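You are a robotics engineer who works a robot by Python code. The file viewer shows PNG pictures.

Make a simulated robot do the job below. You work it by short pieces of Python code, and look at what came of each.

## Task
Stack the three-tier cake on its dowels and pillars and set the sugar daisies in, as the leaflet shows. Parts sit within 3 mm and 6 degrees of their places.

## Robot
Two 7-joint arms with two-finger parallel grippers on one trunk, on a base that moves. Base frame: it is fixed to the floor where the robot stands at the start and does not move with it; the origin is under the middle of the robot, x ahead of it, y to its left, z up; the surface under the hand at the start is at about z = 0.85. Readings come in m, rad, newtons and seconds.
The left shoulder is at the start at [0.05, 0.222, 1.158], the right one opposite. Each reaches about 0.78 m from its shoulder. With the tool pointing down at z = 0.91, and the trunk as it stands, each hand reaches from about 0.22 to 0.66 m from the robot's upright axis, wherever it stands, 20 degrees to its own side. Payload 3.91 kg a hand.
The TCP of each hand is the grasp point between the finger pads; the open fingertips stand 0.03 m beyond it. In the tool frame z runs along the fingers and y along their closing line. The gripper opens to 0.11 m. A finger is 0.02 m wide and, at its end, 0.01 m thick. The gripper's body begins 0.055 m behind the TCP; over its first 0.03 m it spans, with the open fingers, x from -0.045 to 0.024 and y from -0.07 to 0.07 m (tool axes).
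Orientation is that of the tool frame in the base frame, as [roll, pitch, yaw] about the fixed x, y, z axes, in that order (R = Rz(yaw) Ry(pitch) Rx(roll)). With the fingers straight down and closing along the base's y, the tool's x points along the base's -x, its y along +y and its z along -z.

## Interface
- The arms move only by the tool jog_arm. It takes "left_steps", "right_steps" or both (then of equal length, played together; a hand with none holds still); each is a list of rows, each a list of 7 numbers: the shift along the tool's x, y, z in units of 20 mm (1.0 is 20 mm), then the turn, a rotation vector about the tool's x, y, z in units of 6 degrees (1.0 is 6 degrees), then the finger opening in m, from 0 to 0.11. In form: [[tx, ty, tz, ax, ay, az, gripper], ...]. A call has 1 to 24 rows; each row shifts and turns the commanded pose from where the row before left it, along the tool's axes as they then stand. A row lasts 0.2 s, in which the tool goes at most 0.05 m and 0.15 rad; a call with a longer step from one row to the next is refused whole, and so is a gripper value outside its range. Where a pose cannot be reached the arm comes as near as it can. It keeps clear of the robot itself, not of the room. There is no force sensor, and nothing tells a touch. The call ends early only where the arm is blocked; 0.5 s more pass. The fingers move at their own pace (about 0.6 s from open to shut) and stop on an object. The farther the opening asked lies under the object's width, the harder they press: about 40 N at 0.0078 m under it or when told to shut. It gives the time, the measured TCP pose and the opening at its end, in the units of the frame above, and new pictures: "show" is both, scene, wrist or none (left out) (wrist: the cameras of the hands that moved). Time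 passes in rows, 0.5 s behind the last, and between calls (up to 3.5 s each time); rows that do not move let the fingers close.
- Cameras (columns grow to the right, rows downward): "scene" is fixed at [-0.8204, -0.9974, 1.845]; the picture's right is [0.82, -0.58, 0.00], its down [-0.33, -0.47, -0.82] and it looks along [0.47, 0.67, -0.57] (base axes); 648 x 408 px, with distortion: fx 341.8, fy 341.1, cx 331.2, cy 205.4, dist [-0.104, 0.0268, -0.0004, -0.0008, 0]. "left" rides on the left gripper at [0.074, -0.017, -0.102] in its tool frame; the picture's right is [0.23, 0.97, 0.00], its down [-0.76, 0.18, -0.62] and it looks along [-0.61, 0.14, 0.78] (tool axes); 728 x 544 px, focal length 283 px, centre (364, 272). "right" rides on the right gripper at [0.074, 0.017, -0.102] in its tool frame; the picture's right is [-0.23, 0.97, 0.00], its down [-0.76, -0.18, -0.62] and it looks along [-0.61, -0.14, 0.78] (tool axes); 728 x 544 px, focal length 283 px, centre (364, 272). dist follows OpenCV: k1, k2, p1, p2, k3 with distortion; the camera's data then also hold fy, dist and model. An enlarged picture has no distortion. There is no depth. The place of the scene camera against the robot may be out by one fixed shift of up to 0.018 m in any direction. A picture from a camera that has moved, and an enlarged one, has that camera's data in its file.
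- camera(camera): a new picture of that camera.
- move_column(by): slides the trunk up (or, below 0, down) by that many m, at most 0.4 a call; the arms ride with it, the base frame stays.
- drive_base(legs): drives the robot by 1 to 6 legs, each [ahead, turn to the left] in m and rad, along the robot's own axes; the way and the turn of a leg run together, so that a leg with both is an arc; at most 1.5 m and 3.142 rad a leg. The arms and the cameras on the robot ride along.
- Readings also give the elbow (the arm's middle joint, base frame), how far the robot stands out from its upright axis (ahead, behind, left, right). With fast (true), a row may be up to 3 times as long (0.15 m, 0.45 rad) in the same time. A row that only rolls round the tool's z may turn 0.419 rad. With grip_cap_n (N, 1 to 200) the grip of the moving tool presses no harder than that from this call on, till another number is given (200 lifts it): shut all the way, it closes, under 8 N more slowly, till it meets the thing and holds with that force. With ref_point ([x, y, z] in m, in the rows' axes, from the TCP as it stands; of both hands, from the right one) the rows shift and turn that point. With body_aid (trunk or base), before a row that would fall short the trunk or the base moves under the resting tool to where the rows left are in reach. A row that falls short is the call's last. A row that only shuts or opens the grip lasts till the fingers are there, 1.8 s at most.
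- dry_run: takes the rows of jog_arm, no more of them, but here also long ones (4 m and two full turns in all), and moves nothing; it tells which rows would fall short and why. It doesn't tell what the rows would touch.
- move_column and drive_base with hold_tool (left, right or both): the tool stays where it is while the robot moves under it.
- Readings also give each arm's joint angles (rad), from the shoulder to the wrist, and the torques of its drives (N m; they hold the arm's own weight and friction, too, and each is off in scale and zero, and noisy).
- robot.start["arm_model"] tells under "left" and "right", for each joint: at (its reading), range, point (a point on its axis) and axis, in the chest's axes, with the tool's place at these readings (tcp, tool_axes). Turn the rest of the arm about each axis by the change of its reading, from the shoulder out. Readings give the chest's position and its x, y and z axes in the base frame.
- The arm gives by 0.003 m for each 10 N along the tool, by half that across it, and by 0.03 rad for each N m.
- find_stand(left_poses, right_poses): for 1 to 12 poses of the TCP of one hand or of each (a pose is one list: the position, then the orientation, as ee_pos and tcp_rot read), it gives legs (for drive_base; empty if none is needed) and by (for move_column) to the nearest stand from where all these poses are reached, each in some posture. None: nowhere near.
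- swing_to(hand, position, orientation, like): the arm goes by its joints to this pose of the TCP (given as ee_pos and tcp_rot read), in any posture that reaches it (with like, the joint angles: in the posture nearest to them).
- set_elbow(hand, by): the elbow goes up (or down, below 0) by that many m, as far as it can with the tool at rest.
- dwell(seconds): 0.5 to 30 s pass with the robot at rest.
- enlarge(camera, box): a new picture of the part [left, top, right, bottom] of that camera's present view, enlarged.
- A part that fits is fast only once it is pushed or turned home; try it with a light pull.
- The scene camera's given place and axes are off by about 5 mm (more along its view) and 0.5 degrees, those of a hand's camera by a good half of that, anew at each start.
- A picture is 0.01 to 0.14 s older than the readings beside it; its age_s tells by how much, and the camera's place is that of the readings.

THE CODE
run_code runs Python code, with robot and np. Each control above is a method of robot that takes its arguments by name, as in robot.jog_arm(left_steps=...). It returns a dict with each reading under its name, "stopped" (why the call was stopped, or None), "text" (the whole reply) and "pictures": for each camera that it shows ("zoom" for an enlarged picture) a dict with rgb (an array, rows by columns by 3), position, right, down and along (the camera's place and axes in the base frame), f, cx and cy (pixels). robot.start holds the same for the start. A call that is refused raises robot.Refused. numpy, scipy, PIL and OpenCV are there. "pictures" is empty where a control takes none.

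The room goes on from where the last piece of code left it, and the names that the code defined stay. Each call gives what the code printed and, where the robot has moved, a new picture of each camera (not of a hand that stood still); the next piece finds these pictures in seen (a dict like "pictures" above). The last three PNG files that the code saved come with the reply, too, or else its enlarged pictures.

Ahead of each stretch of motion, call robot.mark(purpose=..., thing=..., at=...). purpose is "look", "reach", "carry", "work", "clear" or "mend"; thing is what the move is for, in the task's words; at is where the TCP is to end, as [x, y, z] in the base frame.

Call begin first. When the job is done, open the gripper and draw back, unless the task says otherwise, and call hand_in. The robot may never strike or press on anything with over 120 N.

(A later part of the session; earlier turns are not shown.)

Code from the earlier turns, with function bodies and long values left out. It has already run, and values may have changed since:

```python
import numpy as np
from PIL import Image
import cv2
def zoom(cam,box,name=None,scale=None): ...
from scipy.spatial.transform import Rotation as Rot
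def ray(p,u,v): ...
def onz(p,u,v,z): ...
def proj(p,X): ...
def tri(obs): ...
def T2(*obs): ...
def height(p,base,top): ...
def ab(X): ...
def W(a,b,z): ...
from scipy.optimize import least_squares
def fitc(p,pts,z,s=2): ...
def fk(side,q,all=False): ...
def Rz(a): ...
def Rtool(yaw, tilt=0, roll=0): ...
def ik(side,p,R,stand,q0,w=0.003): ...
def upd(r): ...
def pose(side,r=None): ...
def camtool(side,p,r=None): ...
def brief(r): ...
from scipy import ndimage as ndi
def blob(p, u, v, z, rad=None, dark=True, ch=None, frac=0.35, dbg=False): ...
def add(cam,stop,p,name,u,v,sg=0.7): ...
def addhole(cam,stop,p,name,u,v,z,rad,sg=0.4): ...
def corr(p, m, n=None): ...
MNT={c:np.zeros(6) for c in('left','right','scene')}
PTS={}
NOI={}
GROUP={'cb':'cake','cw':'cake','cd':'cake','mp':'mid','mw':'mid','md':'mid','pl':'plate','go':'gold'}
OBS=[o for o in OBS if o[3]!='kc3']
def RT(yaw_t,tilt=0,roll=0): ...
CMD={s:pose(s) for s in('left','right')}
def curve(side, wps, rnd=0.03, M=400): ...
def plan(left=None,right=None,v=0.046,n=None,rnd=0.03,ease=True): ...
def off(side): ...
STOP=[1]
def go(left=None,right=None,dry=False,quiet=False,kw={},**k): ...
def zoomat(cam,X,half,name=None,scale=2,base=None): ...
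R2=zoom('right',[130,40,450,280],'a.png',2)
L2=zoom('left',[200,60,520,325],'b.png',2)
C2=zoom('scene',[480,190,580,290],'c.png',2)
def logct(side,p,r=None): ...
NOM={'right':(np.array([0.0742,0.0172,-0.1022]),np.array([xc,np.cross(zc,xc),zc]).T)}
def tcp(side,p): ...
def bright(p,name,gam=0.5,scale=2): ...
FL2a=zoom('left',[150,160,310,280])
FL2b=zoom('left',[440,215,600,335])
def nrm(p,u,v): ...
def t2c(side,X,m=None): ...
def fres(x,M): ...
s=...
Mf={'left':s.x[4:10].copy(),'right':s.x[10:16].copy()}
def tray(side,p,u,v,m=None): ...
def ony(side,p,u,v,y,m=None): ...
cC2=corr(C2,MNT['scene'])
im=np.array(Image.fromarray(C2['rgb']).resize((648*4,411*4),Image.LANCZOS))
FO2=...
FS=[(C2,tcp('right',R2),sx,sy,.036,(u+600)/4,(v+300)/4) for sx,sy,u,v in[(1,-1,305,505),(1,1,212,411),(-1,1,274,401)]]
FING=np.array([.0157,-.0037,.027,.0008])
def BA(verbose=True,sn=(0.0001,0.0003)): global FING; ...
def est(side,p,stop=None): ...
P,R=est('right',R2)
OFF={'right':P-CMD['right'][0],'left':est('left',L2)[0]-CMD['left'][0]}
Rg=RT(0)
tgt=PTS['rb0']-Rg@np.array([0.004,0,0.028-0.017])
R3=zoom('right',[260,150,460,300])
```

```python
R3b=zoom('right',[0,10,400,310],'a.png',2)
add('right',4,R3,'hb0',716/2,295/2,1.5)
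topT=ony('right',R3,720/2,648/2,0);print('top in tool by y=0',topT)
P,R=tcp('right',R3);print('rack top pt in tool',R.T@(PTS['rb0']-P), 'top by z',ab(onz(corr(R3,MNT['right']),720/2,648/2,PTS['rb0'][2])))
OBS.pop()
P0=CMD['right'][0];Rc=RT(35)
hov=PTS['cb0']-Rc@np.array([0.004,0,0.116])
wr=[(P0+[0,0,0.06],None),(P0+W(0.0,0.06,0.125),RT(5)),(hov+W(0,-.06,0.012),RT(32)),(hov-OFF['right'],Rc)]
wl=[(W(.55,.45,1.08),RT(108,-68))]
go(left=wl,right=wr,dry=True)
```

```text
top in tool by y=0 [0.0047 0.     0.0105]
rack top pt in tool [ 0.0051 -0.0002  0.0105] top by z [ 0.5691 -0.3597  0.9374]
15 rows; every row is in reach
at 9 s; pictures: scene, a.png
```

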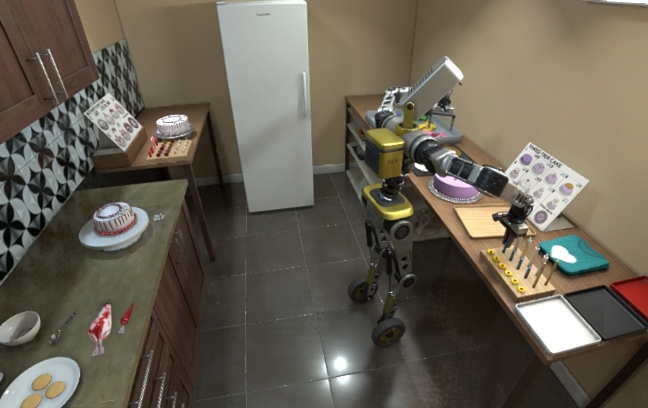

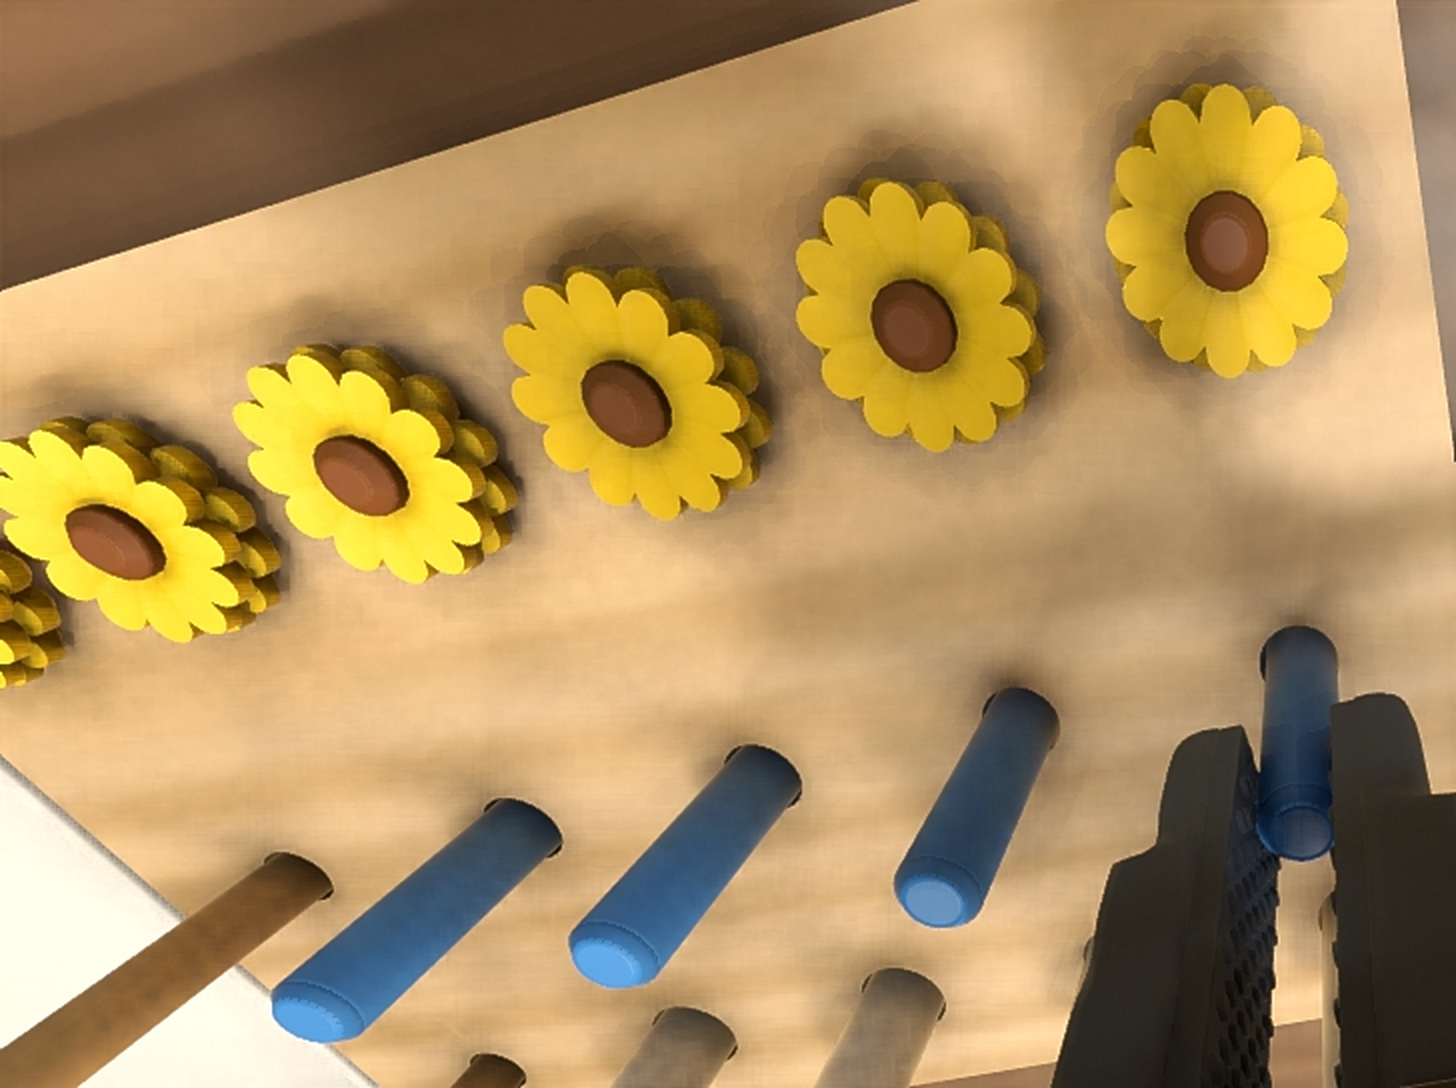

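```python
for n,(u,v) in dict(rb1=(935,902),rb2=(609,965),rb3=(310,1020),rd0=(1226,244),rd1=(909,327),rd2=(618,407),rd3=(352,479),rd4=(103,546)).items(): add('right',4,R3b,n,u/2,v/2,0.8)
robot.mark(purpose='carry',thing='blue dowel',at=list(hov))
wr=[(P0+[0,0,0.075],None),(P0+W(0.0,0.06,0.125),RT(5)),(hov+W(0,-.06,0.012),RT(32)),(hov-OFF['right'],Rc)]
go(left=wl,right=wr,n=17)
R5=zoom('right',[250,70,490,250],'a.png',2)
L5=zoomat('left',W(.645,.19,.96),110,'b.png')
C5=zoom('scene',[420,150,500,205],'c.png',2)
```

```text
t 13.2 stop 5 left ab [0.5502 0.4493 1.0799] off mm [ 0.2 -0.7 -0.1] deg [-0.04 -0.09  0.31] gap 0.11 q [ 1.37  1.55 -1.63  1.68 -0.35  1.21 -1.71] tau [7.19, 1.96, 6.05, 0.35, 0.79, 0.12, -0.02] chest [0.2292, -0.0301, 1.2302]
t 13.2 stop 5 right ab [0.6064 0.1524 1.0618] off mm [-1.2  1.7  0.5] deg [-0.16  0.17  0.23] gap 0.0106 q [ 1.47  0.17 -1.38  1.66  1.48 -1.75  1.01] tau [15.09, -1.1, 4.81, 0.7, 0.02, -0.12, -0.09] chest [0.2292, -0.0301, 1.2302]
at 13 s; pictures: scene, right, left, a.png, b.png, c.png
```

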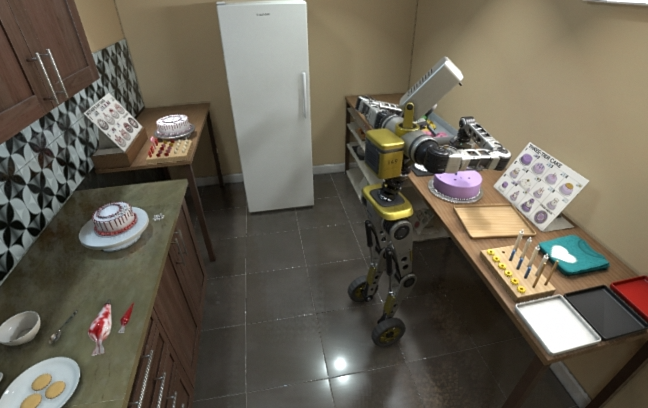

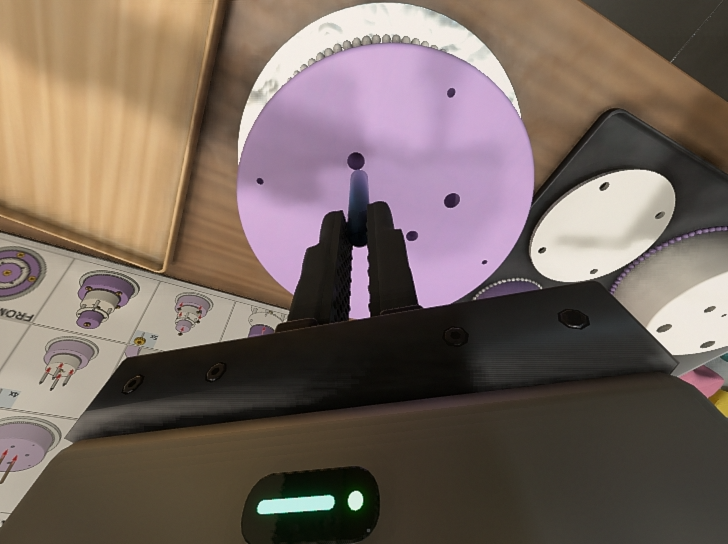

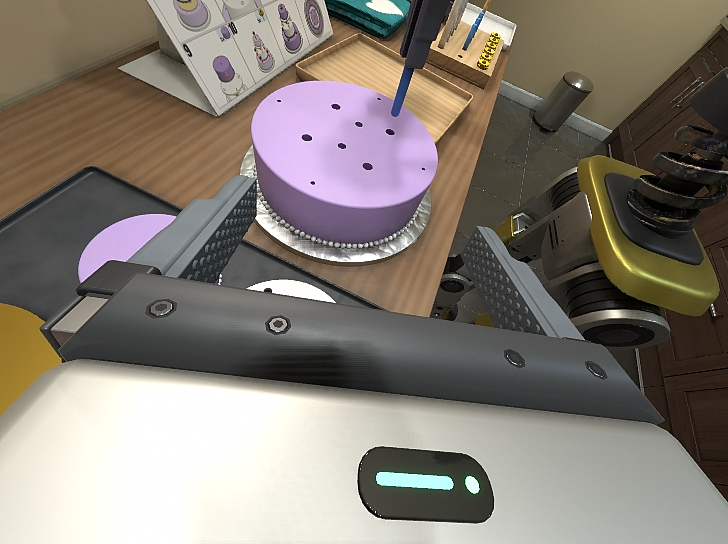

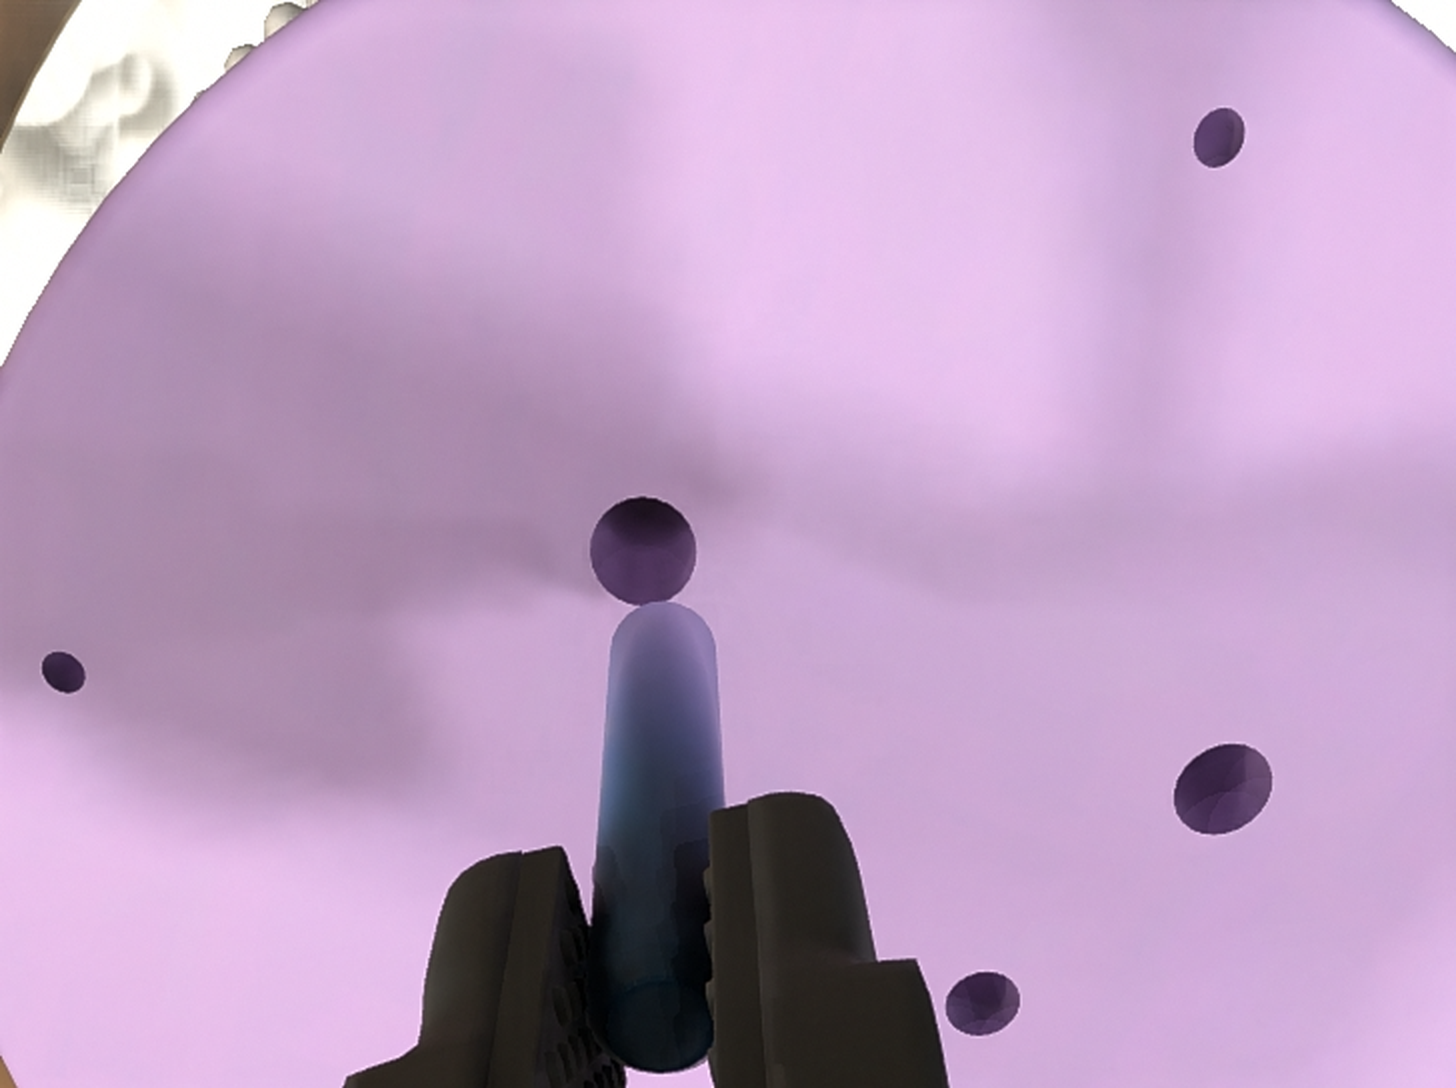

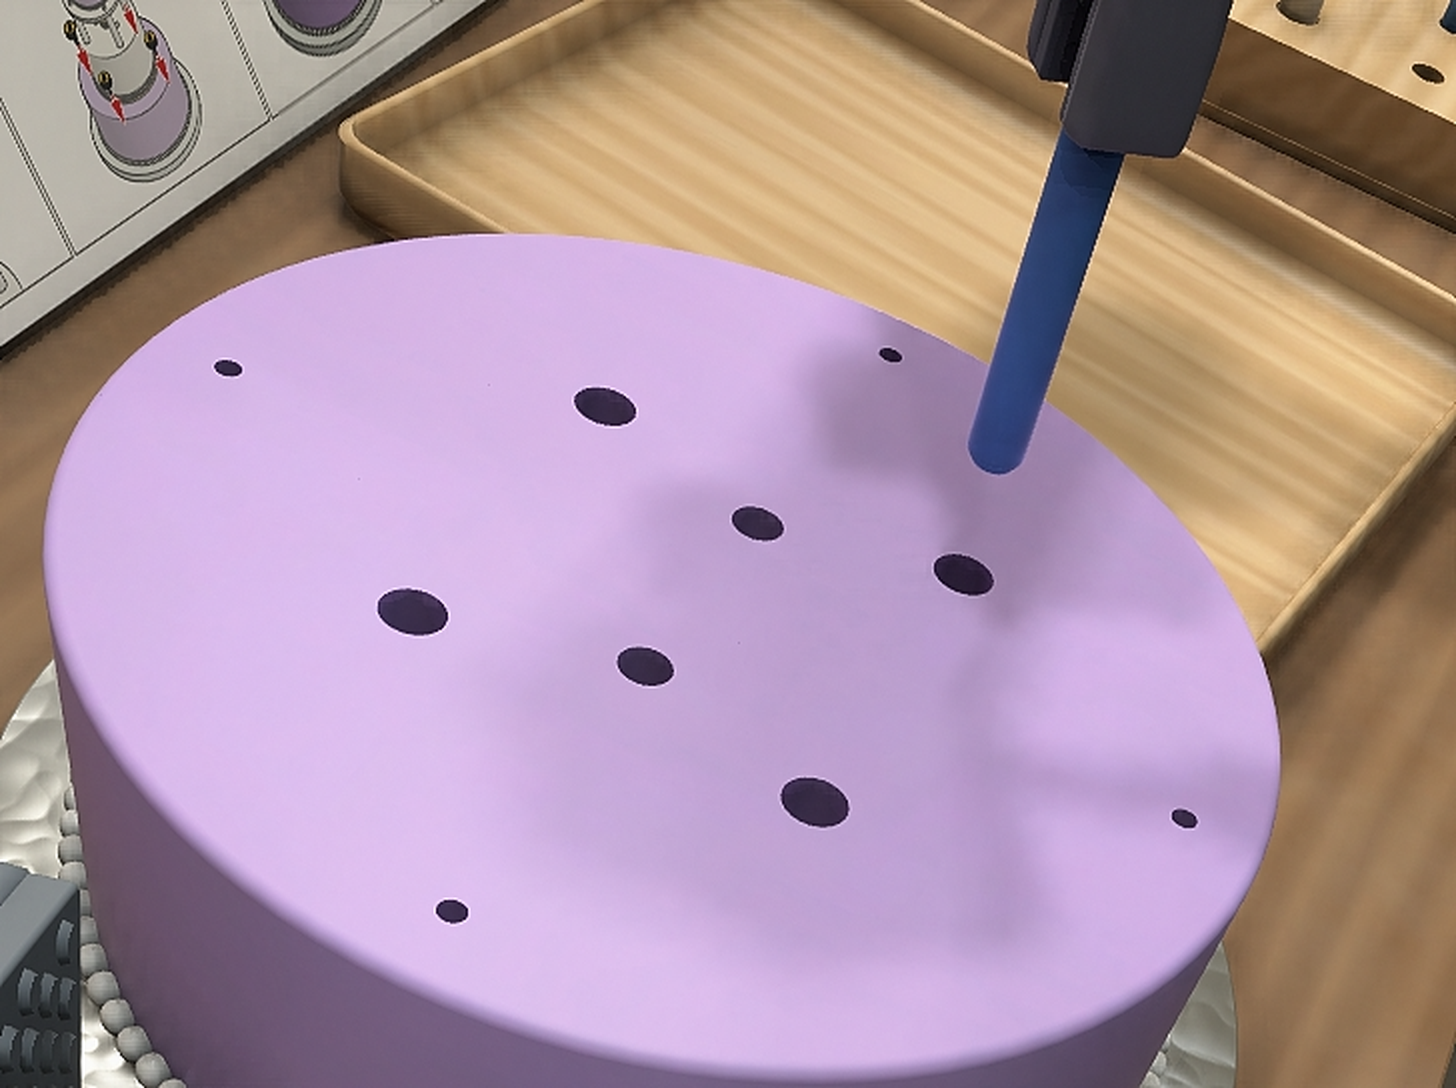

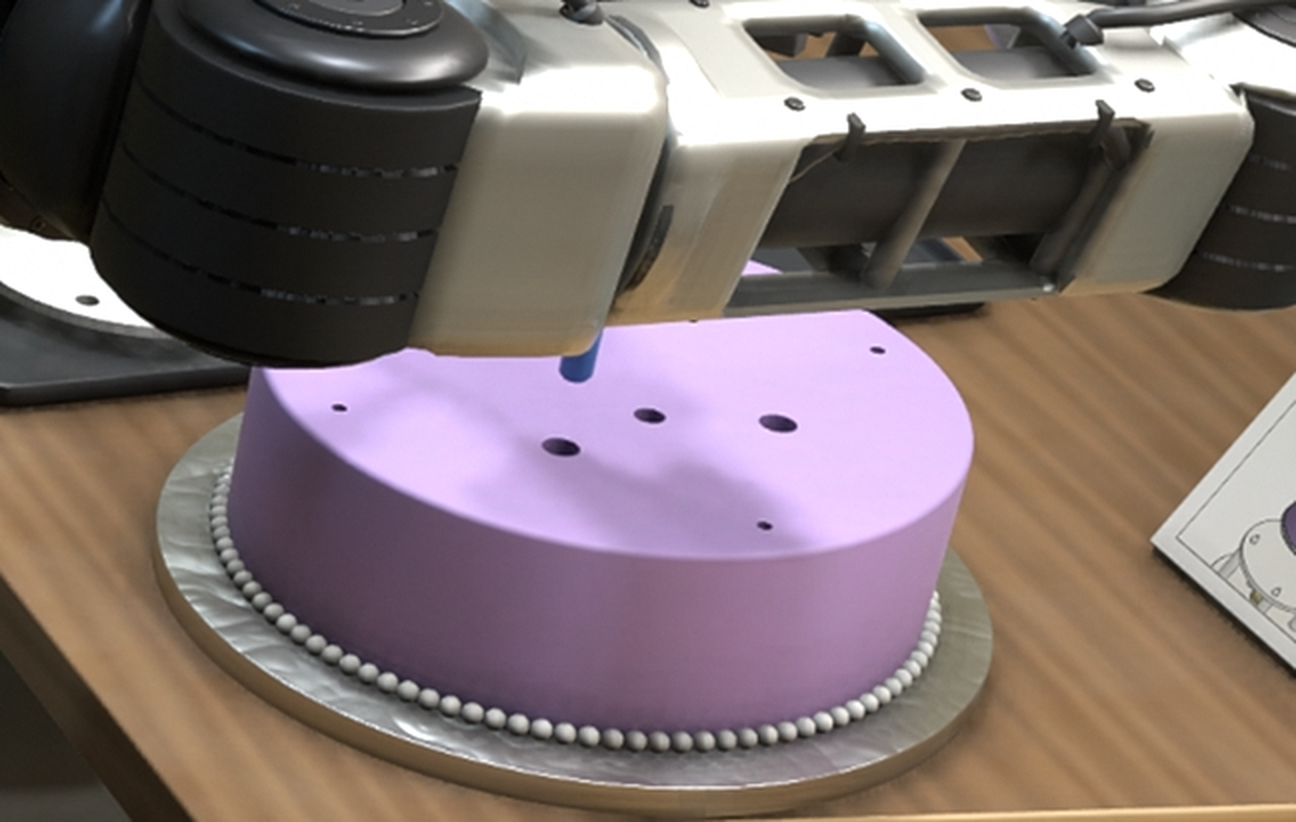

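```python
HR={'cb':.00665,'cw':.0055,'cd':.0027,'mp':.0085,'mw':.0058,'md':.0027,'pl':.00485,'go':.0058,'td':.0027}
def cp(cam,p,stop=None):
    return corr(p,MNT[cam],None if cam=='scene' else NOI.get((cam,stop or STOP[0])))
def findholes(cam,p,names,tol=0.0005,pts=None,q=None):
    q=q or corr(p,MNT[cam]);H,Wd=p['rgb'].shape[:2];out={};pts=pts or PTS
    for n in names:
        u,v=proj(q,pts[n]);rad=HR[n[:2]]
        if not(8<u<Wd-8 and 8<v<H-8): continue
        try: c,r,e=blob(q,u,v,pts[n][2],rad)
        except Exception as ex: continue
        if abs(r-rad)<tol and e<(0.00018 if cam!='scene' else 0.0003) and np.linalg.norm(onz(q,*c,pts[n][2])-pts[n])<0.005: out[n]=c
    return out
def auto(cam,p,names,sg=0.4,stop=None,**k):
    h=findholes(cam,p,names,**k)
    for n,c in h.items(): add(cam,stop or STOP[0],p,n,*c,sg)
    print(cam,list(h))
CAKE=['cb0','cb1','cb2','cb3','cw0','cw1','cd0','cd1','cd2','cd3']
auto('right',R5,CAKE);auto('left',L5,CAKE);auto('scene',C5,CAKE)
R5b=zoom('right',[470,140,728,360]);auto('right',R5b,['pl0','pl1','pl2','pl3','mp0','mp3','mw0','mw1','cd1'])
BA(['cb','cw','rb'],sn=(0.0005,0.001))
for k,v in NOI.items(): print(k,(v*1000).round(2))
def edges(q,A,B,rad,fr,srch=0.0025):
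    # silhouette points of a cylinder A->B at fractions fr
    im=ndi.gaussian_filter(q['rgb'].astype(float),(0.8,0.8,0));out=[]
    d=(B-A)/np.linalg.norm(B-A)
    for t in fr:
        X=A+t*(B-A);nn=np.cross(d,X-q['position']);nn/=np.linalg.norm(nn)
        for sg in(-1,1):
            rr=np.linspace(rad-srch,rad+srch,61);uv=proj(q,X+sg*rr[:,None]*nn)
            if uv.min()<2 or uv[:,0].max()>im.shape[1]-2 or uv[:,1].max()>im.shape[0]-2: continue
            val=np.stack([ndi.map_coordinates(im[...,c],[uv[:,1]-.5,uv[:,0]-.5],order=1) for c in range(3)],-1)
            g=np.linalg.norm(ndi.gaussian_filter1d(val,1.5,axis=0,order=1),axis=1);g[:3]=0;g[-3:]=0
            k=g.argmax();a,b,c=g[k-1:k+2];o=.5*(a-c)/(a-2*b+c)
            out.append((uv[k]+o*(uv[k+1]-uv[k]),sg))
    return out
def fitcyl(views,A,B,rad,free=False,srch=0.0025,name=None,prior=None):
    # views: list of (corrected picture, fractions). A,B keep their z.
    A=A.copy();B=B.copy()
    for it in range(3):
        E=[(q,edges(q,A,B,rad,fr,srch if it==0 else 0.001)) for q,fr in views]
        O=np.array([q['position'] for q,e in E for _ in e]);D=np.array([ray(q,*uv)[1] for q,e in E for uv,_ in e]);S=np.array([s_ for q,e in E for _,s_ in e])
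        def f(x):
            a=np.r_[x[:2],A[2]];b=np.r_[x[2:4],B[2]];n_=np.cross(b-a,D);n_/=np.linalg.norm(n_,axis=1)[:,None]
            res=((O-a)*n_).sum(1)-S*(x[4] if free else rad)
            return np.r_[res,(x[4]-rad)*1e-3,(x[:2]-A0[:2])*(prior or 1e-3),(x[2:4]-B0[:2])*1e-3]
        if it==0: A0,B0=A.copy(),B.copy()
        s=least_squares(f,np.r_[A[:2],B[:2],rad],loss='cauchy',f_scale=0.0001,x_scale=1e-3)
        A[:2]=s.x[:2];B[:2]=s.x[2:4]
        if free: rad=s.x[4]
    if name:
        ims=[]
        for q,e in E:
            im=q['rgb'].copy()
            for uv,_ in e: cv2.circle(im,(int(uv[0]),int(uv[1])),1,(255,0,0),-1)
            for X in(A,B): cv2.drawMarker(im,tuple(int(x) for x in proj(q,X)),(0,255,0),0,9)
            ims.append(np.pad(im,((0,544-im.shape[0]),(0,0),(0,0))))
        Image.fromarray(np.concatenate(ims,1)).save(name)
    return A,B,rad,float(np.median(np.abs(s.fun[:-5])))
P,R=est('right',R5);print('off',ab(P-CMD['right'][0])*1000)
A=P+R@[.005,0,.03];B=P+R@[.005,0,.085]
qR5,qL5=cp('right',R5),cp('left',L5)
A,B,rad,e=fitcyl([(qR5,np.linspace(.3,.9,14)),(qL5,np.linspace(.15,.9,20))],A,B,.006,True,name='a.png')
print('tool',R.T@(A-P)*1000,R.T@(B-P)*1000,rad,e,'tip-hole',ab(B-PTS['cb0'])*1000)
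print('tip low point',height(qL5,B,(996/2,460/2)))
```

```text
right ['cb0', 'cb1', 'cw1', 'cd0', 'cd3']
left ['cb0', 'cb1', 'cb2', 'cb3', 'cw0', 'cw1', 'cd0', 'cd1', 'cd2']
scene ['cb0', 'cb3', 'cw0', 'cd0', 'cd2', 'cd3']
right ['pl0', 'pl1', 'pl2', 'pl3', 'mp3', 'mw0', 'cd1']
rms 0.29 cost 39.8 bad [] finger [11.5778 -7.8801 27.5876  0.7447] [0.6593 0.6964 0.8299 0.1982]
left [-2.7  3.2  2.8 -0.3  3.5  7.3] +- [0.3 0.6 0.8 1.3 1.4 0.9]
right [ 1.8  1.2  3.  -3.8  1.4  9. ] +- [0.3 0.6 0.8 1.7 1.4 1.1]
scene [-3.6  5.7 15.3 10.4  3.8  7.1] +- [2.7 2.3 2.3 1.1 1.3 1.4]
cb0 ab [0.6039 0.1477 0.9431] +- [0.5 0.3 0.7]
cb1 ab [0.6044 0.2328 0.9431] +- [0.5 0.4 0.7]
cb2 ab [0.6895 0.2324 0.9431] +- [0.6 0.4 0.7]
cb3 ab [0.6891 0.1473 0.9431] +- [0.6 0.4 0.7]
cw0 ab [0.6466 0.162  0.9431] +- [0.6 0.4 0.7]
cw1 ab [0.6469 0.2181 0.9431] +- [0.5 0.4 0.7]
rb0 ab [ 0.5708 -0.36    0.9364] +- [0.7 0.4 0.8]
rb1 ab [ 0.5702 -0.4101  0.9364] +- [0.7 0.5 0.8]
rb2 ab [ 0.5695 -0.4598  0.9364] +- [0.7 0.6 0.8]
rb3 ab [ 0.5687 -0.5096  0.9364] +- [0.7 0.7 0.8]
('left', 1) [-0.01 -0.37 -0.16  0.77  0.75 -0.19]
('right', 0) [ 0.17 -1.03  0.34  1.26  0.44  0.41]
('right', 1) [-0.09  0.22  0.68 -0.85  0.54  0.7 ]
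('left', 2) [-0.07  0.07  0.01 -0.01 -0.47  0.47]
('right', 2) [-0.27 -0.11 -0.51  0.22 -0.44 -0.41]
('left', 5) [ 0.02 -0.12  0.29 -0.39  0.26  0.2 ]
('right', 4) [ 0.23 -0.05 -0.38 -0.07 -0.06 -0.23]
('right', 5) [ 0.73  0.05 -0.02 -0.17 -0.2  -0.13]
off [-0.5257  1.9902  0.4825]
tool [ 2.3772 -0.0107 29.9916] [ 2.4471 -0.1715 84.9917] 0.005921192709050321 2.9983101052552964e-05 tip-hole [ 1.0205  3.2991 33.6926]
tip low point [ 0.6131 -0.1101  0.9703]
at 13 s; pictures: a.png
```

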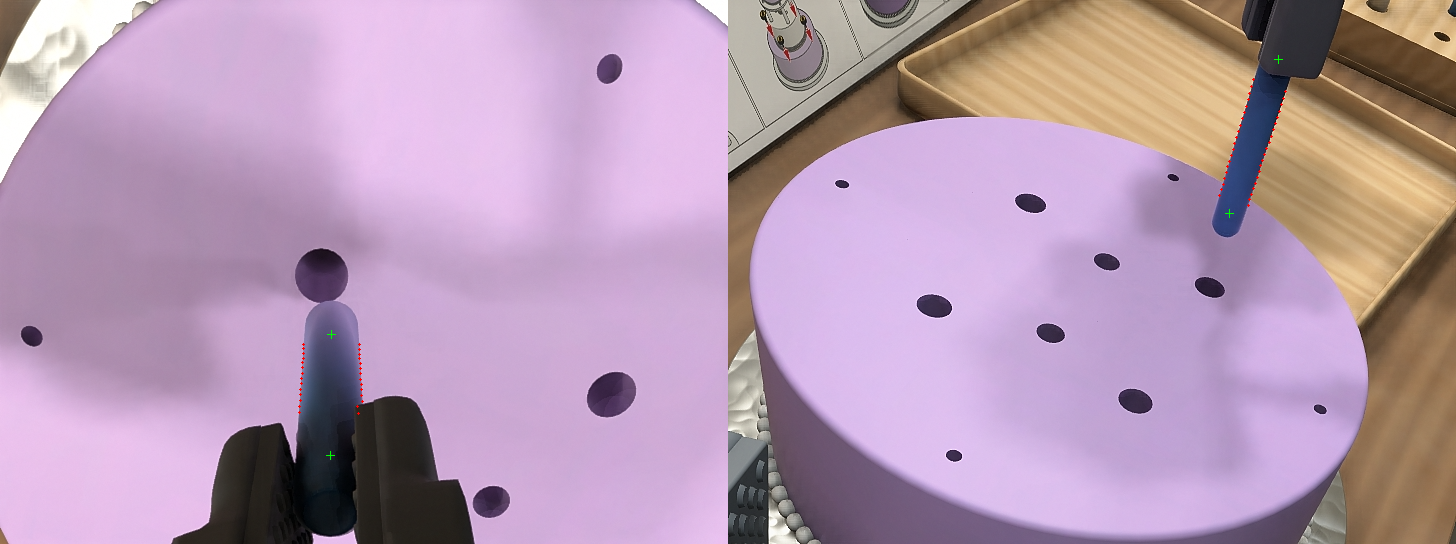

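```python
def locate(cam,ps,names,pts=None,sn=(0.0007,0.0012),extra=[]):
    # refine this stop's camera pose on known holes; ps: list of pictures of the same stop
    pts=pts or PTS;ob=[(p,n,c) for p in ps for n,c in findholes(cam,p,names,pts=pts).items()]+extra
    def f(x):
        e=[(proj(corr(p,MNT[cam],x),pts[n])-c)/0.4 for p,n,c in ob]
        return np.concatenate(e+[x/np.r_[[sn[0]]*3,[sn[1]]*3]])
    s=least_squares(f,np.zeros(6),x_scale=1e-3,loss='soft_l1',f_scale=2)
    NOI[(cam,STOP[0])]=s.x
    print(' ',cam,[n for _,n,_ in ob],'noise',(s.x*1000).round(1),'rms %.2f'%np.sqrt((s.fun[:-6]**2).mean() if ob else 0))
    return [corr(p,MNT[cam],s.x) for p in ps]
def pegshot(hole,ax,rad,z0,z1,names=CAKE,frR=(.3,.9),frL=(.15,.9),half=110,img='a.png',ctr=None,boxR=[250,70,490,250],srch=0.0025):
    pr=zoom('right',boxR);pl=zoomat('left',ctr if ctr is not None else W(.645,.19,.96),half)
    qr,=locate('right',[pr],names);ql,=locate('left',[pl],names)
    P,R=est('right',pr)
    A,B,_,e=fitcyl([(qr,np.linspace(*frR,14)),(ql,np.linspace(*frL,20))],P+R@[ax[0],ax[1],z0],P+R@[ax[0],ax[1],z1],rad,name=img,srch=srch)
    d=(B-A)/np.linalg.norm(B-A)
    print('off',(ab(P-CMD['right'][0])*1000).round(1),'in tool',(R.T@(A-P)*1000).round(1),(R.T@(B-P)*1000).round(1),'e %.2f'%(e*1000),'tilt deg',np.degrees(ab(d)[:2]).round(1),'tip-hole',(ab(B-hole)*1000).round(1))
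    return A,B,P,R,qr,ql
dv=PTS['cb0']-B;dv[2]=-(0.9703-0.9431)+0.004
go(right=[(CMD['right'][0]+dv,None)],n=3)
A,B,P,R,qr,ql=pegshot(PTS['cb0'],(.0024,0),.00595,.03,.0915,frR=(.3,.8),frL=(.15,.85))
```

```text
t 14.1 stop 6 right ab [0.6053 0.1488 1.0385] off mm [-1.3  1.4  0.4] deg [-0.16  0.17  0.23] gap 0.0106 q [ 1.44  0.19 -1.43  1.68  1.46 -1.7   1.01] tau [14.58, -0.51, 4.91, 1.39, -0.02, 0.12, -0.03] chest [0.2295, -0.0312, 1.2284]
  right ['cb1', 'cd0', 'cd3'] noise [-0.1  0.6  1.1 -0.3 -0.  -1. ] rms 0.42
  left ['cb0', 'cb1', 'cb2', 'cb3', 'cw0', 'cw1', 'cd0', 'cd1', 'cd2', 'cd3'] noise [-0.  -0.1  0.3 -0.5  0.4  0.3] rms 0.19
off [-1.   1.2  0.5] in tool [ 2.4 -0.  30. ] [ 2.6 -0.1 91.5] e 0.06 tilt deg [-0.3 -0.3] tip-hole [-0.8 -0.8  4. ]
at 14 s; pictures: scene, right, a.png
```

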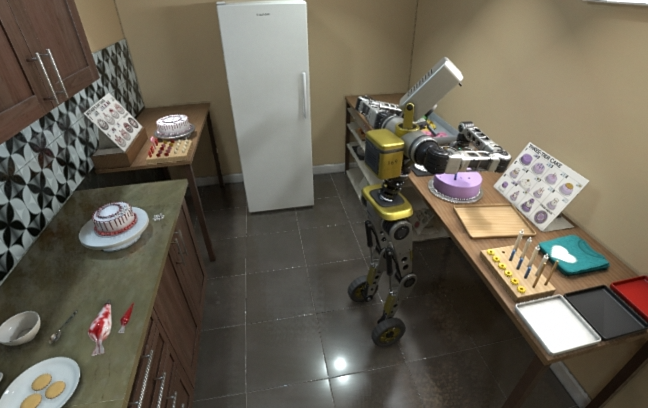

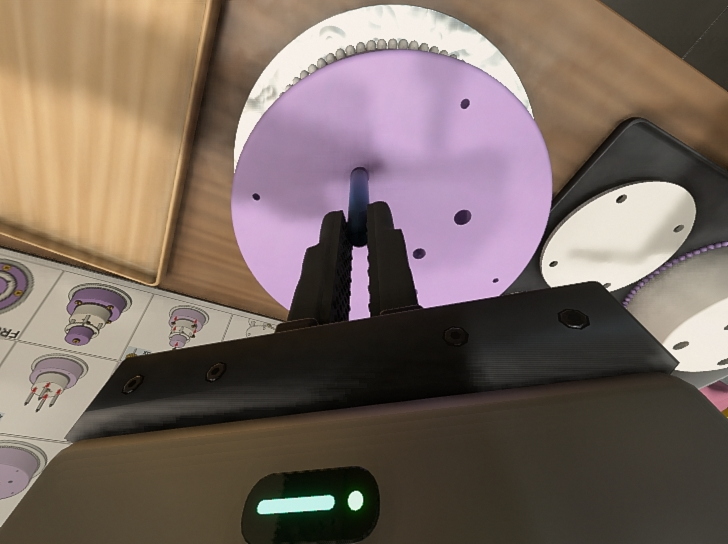

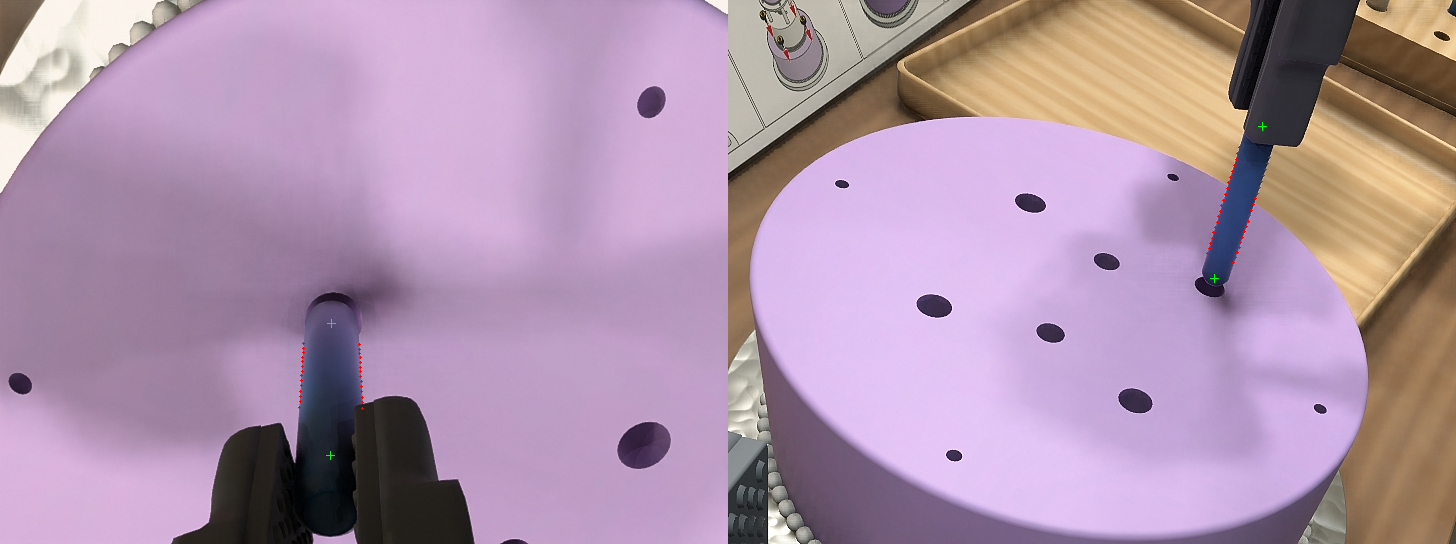

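```python
go(right=[(CMD['right'][0]+W(.0006,.0006,-.005),None),(CMD['right'][0]+W(.0006,.0006,-.024),None)],n=3,rnd=0)
if off('right')[0][2]<3:
    go(right=[(CMD['right'][0]+W(0,0,-.038),None)],n=4)
p=zoomat('left',W(.62,.16,.96),70,'a.png')
```

```text
t 15.1 stop 7 right ab [0.6066 0.1469 1.0138] off mm [-0.6 -1.1 -0.3] deg [-0.16  0.17  0.23] gap 0.0106 q [ 1.4   0.19 -1.46  1.67  1.42 -1.66  1.  ] tau [14.42, -1.16, 4.77, 1.76, -0.11, 0.1, 0.0] chest [0.2295, -0.0312, 1.2284]
t 16.2 stop 8 right ab [0.6065 0.1481 0.9771] off mm [-0.7  0.1  1. ] deg [-0.16  0.17  0.23] gap 0.0106 q [ 1.34  0.19 -1.51  1.65  1.35 -1.61  0.98] tau [14.74, -0.62, 4.83, 1.35, -0.12, 0.14, -0.12] chest [0.2296, -0.0312, 1.2284]
at 16 s; pictures: scene, right, a.png
```

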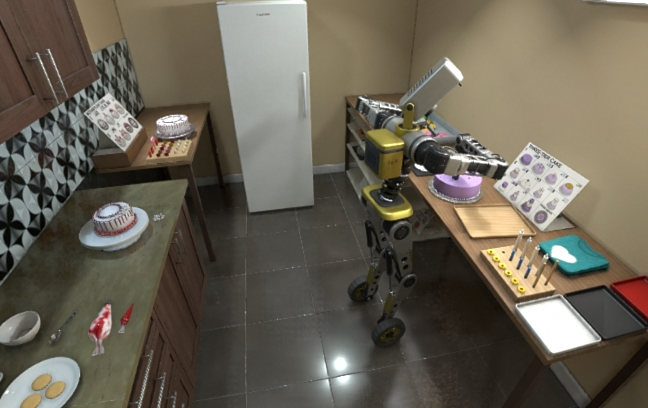

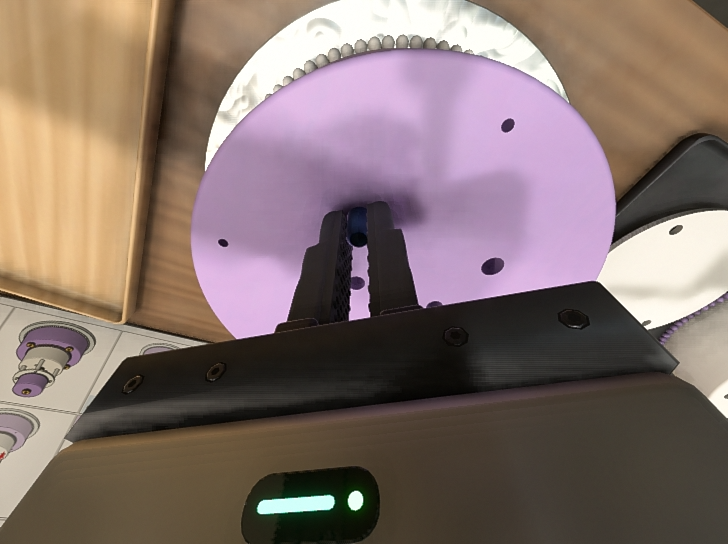

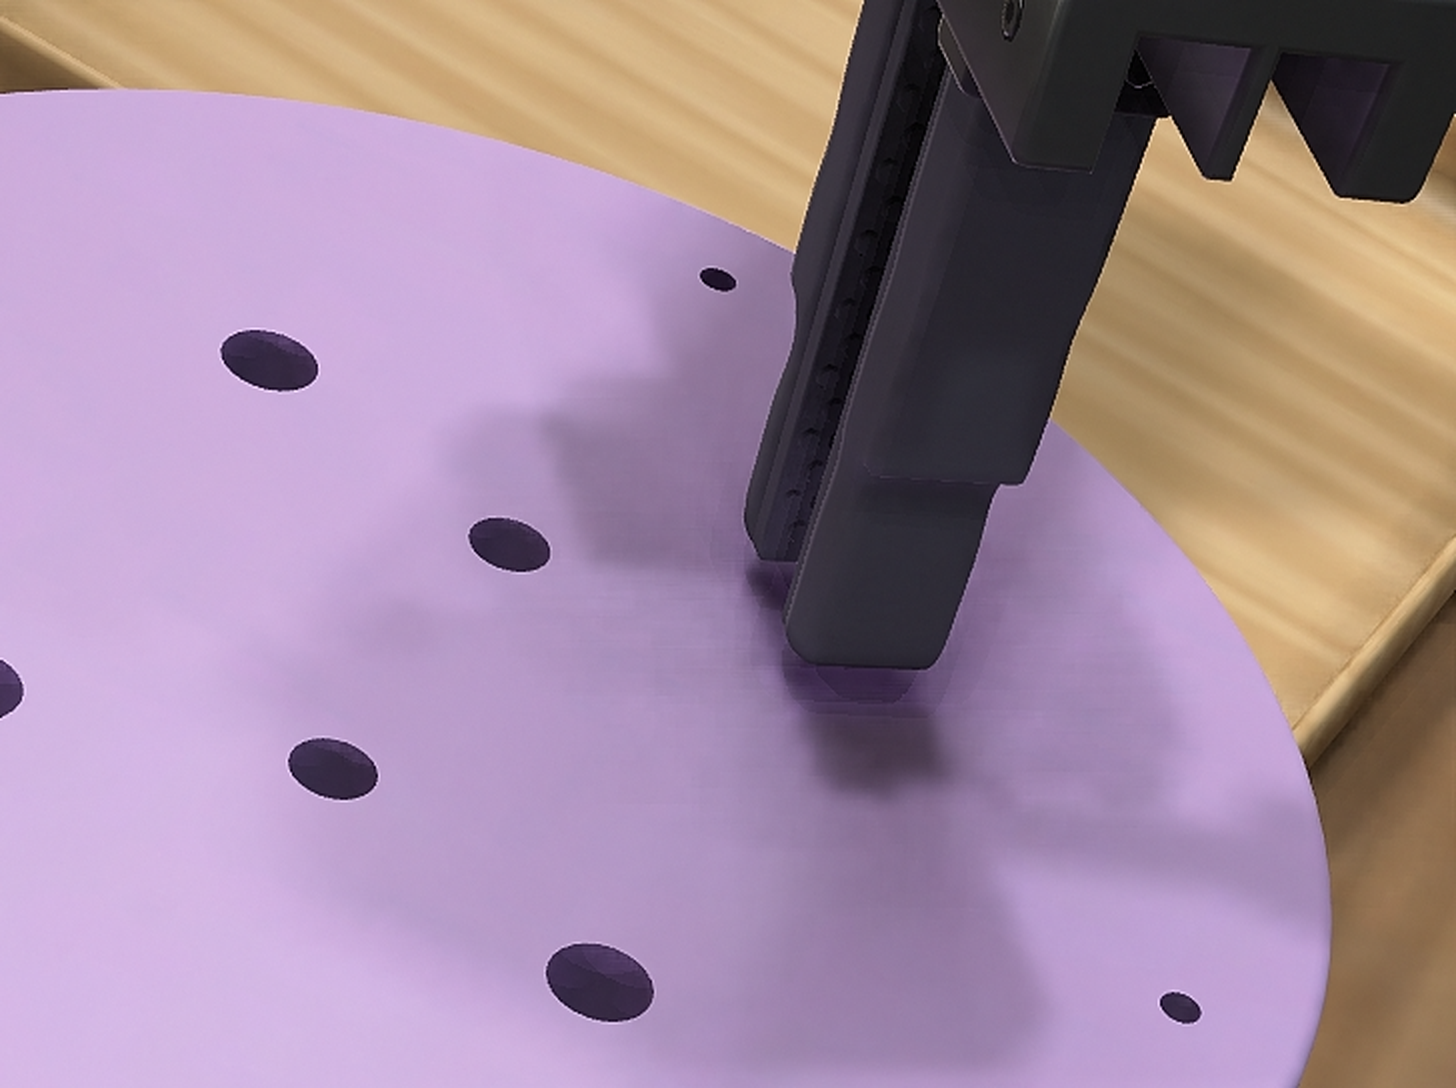

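```python
robot.mark(purpose='clear',thing='blue dowel',at=list(CMD['right'][0]+[0,0,.025]))
go(right=[(None,None,0.02)],n=1,quiet=True)
go(right=[(CMD['right'][0]+[0,0,.025],None)],n=2)
p=zoomat('left',W(.62,.16,.96),70,'a.png')
p=zoom('right',[300,160,420,250],'b.png',1)
```

```text
t 17.6 stop 10 right ab [0.6074 0.1475 0.9997] off mm [ 0.2 -0.6 -1.4] deg [-0.16  0.17  0.23] gap 0.02 q [ 1.37  0.19 -1.47  1.66  1.39 -1.65  0.99] tau [15.23, -1.58, 4.76, 1.54, 0.09, -0.1, 0.01] chest [0.2295, -0.0312, 1.2284]
at 18 s; pictures: scene, right, a.png, b.png
```

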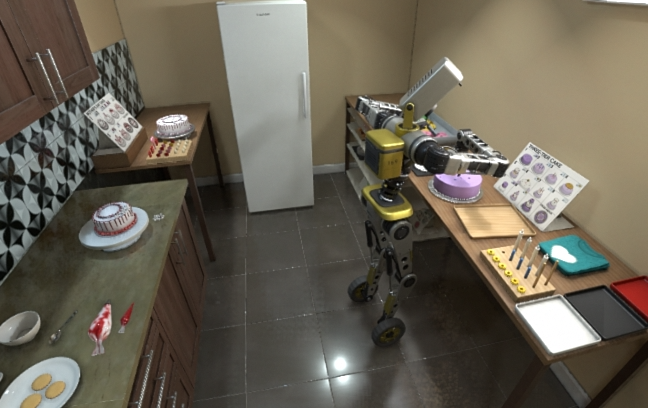

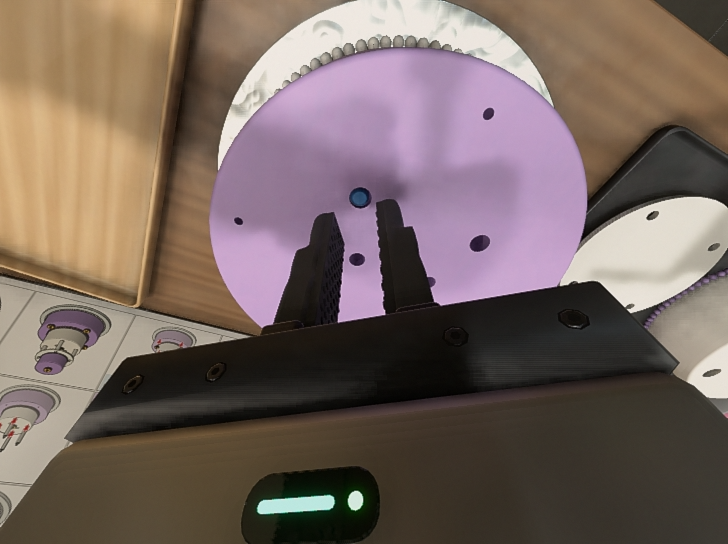

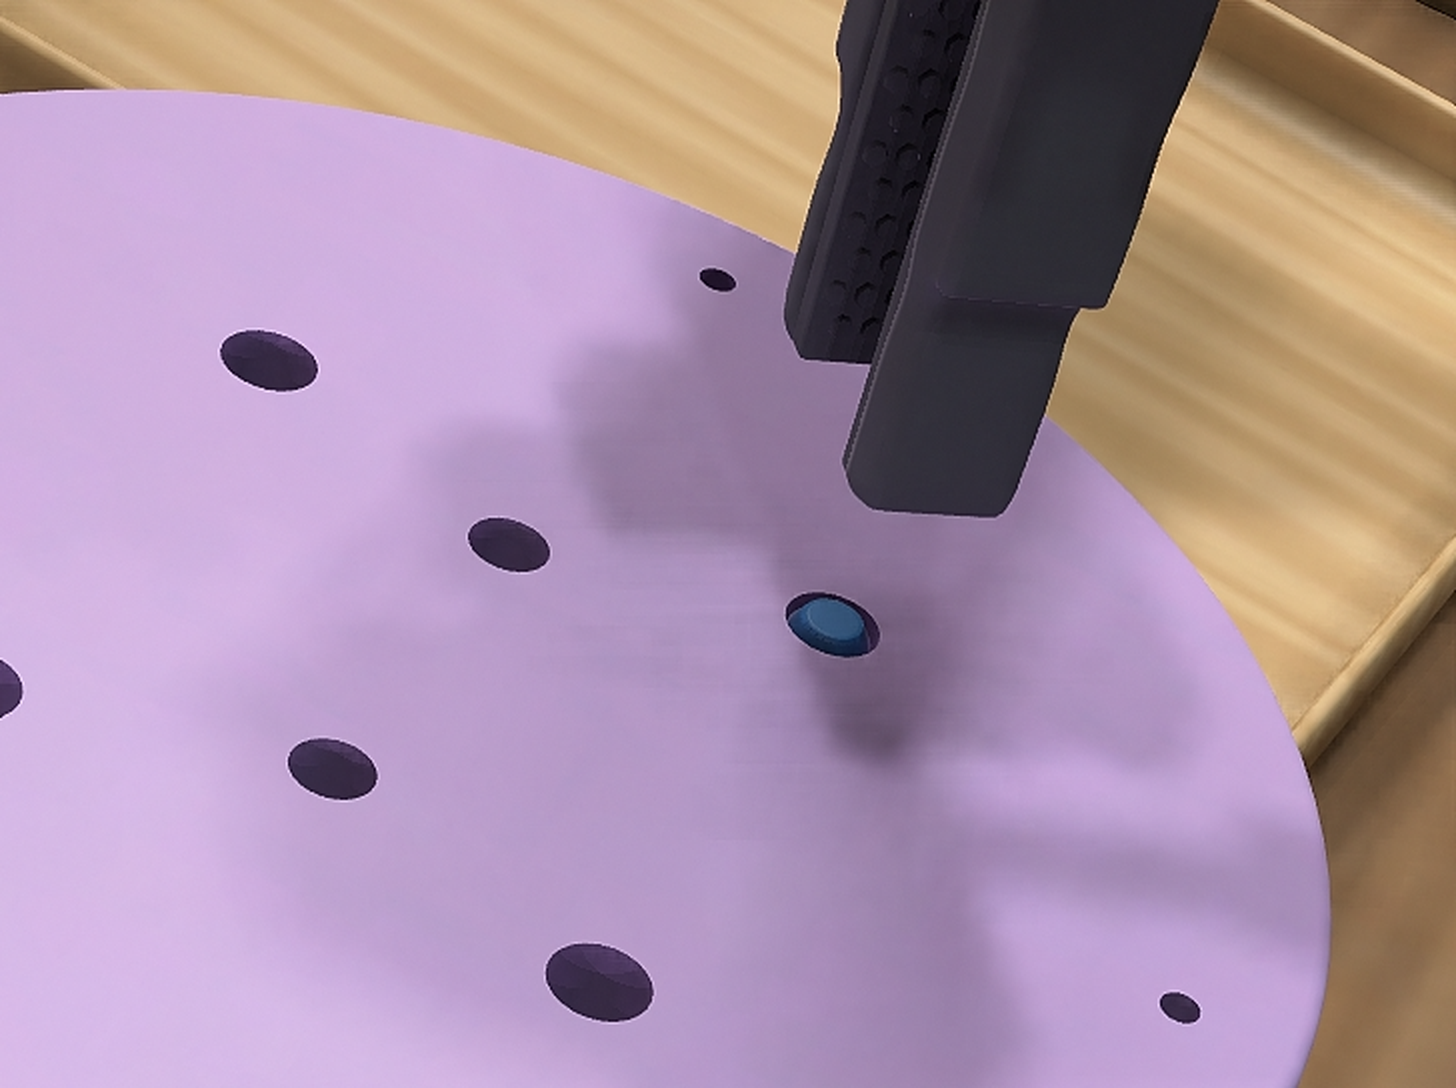

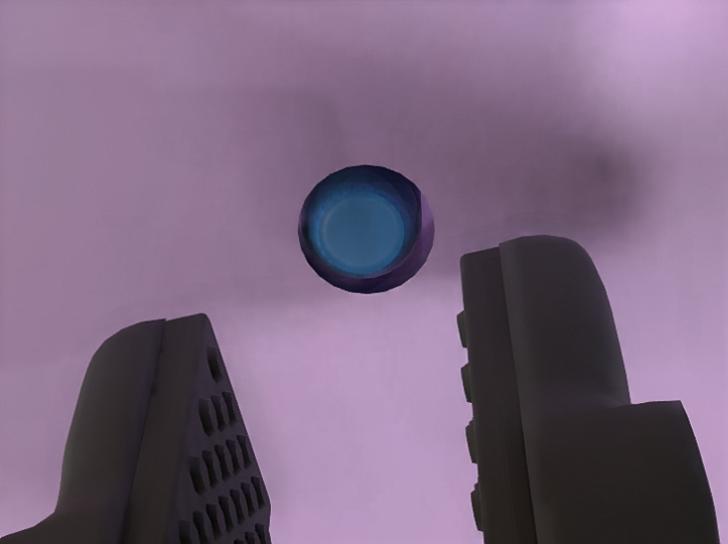

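```python
OFFR=W(-.001,-.0014,-.0013);OFFC=W(-.0007,.0016,.0004)
def here(s='right'): return CMD[s][0].copy()
def fetch(thing,top,yaw,depth,gopen,gclose,ztrav=1.05,up=0.03,x=0.001,pre=[],approach=0.06):
    Rg=RT(yaw);tgt=top-Rg@np.array([x,0,0.029-depth])-OFFR
    robot.mark(purpose='reach',thing=thing,at=list(tgt))
    h=here();a=ab(tgt)
    wr=pre+[(np.r_[h[:2],max(ztrav,h[2]+0.001)]+W(0,-.03,0)*(up<=0.03),None,gopen),(W(a[0],a[1]+0.035,max(ztrav,a[2]+approach+0.01)),Rg,gopen),(tgt+[0,0,approach],Rg),(tgt,Rg)]
    go(right=wr,rnd=0.02)
    return tgt
def shut(g,side='right'):
    return go(**{side:[(None,None,g)]},n=1)
def carry(thing,hole,yaw,tipz,hover,lift=0.075,zclear=None,x=0.001):
    Rc=RT(yaw);hov=hole-Rc@np.array([x,0,tipz+hover])-OFFC;P0=here()
    zc=zclear or hov[2]+0.025
    robot.mark(purpose='carry',thing=thing,at=list(hov))
    a0=ab(P0);a1=ab(hov)
    wr=[(P0+[0,0,lift],None),(W(a0[0],a0[1]+0.07,max(zc,a0[2]+lift+0.01)),None),(W(a1[0],a1[1]-0.03,zc),Rc),(hov+[0,0,0.012],Rc),(hov,Rc)]
    go(right=wr,rnd=0.02)
fetch('blue dowel',PTS['rb1'],0,0.017,0.03,0.005)
p=zoom('right',[260,150,460,300]);bright(p,'a.png',.7,1)
P,R=tcp('right',p);print('dowel in tool',R.T@(PTS['rb1']-P)*1000)
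```

```text
t 21.1 stop 11 right ab [ 0.5692 -0.4086  0.9521] off mm [-2.9  0.1  2.4] deg [0.09 0.11 0.16] gap 0.0296 q [ 1.17  1.8  -1.56  1.86  1.56 -1.19  0.21] tau [3.09, 4.93, 4.23, 0.58, -0.12, 0.15, -0.05] chest [0.2296, -0.0313, 1.2288]
dowel in tool [ 0.0267 -0.479  14.9226]
at 21 s; pictures: scene, right, a.png
```

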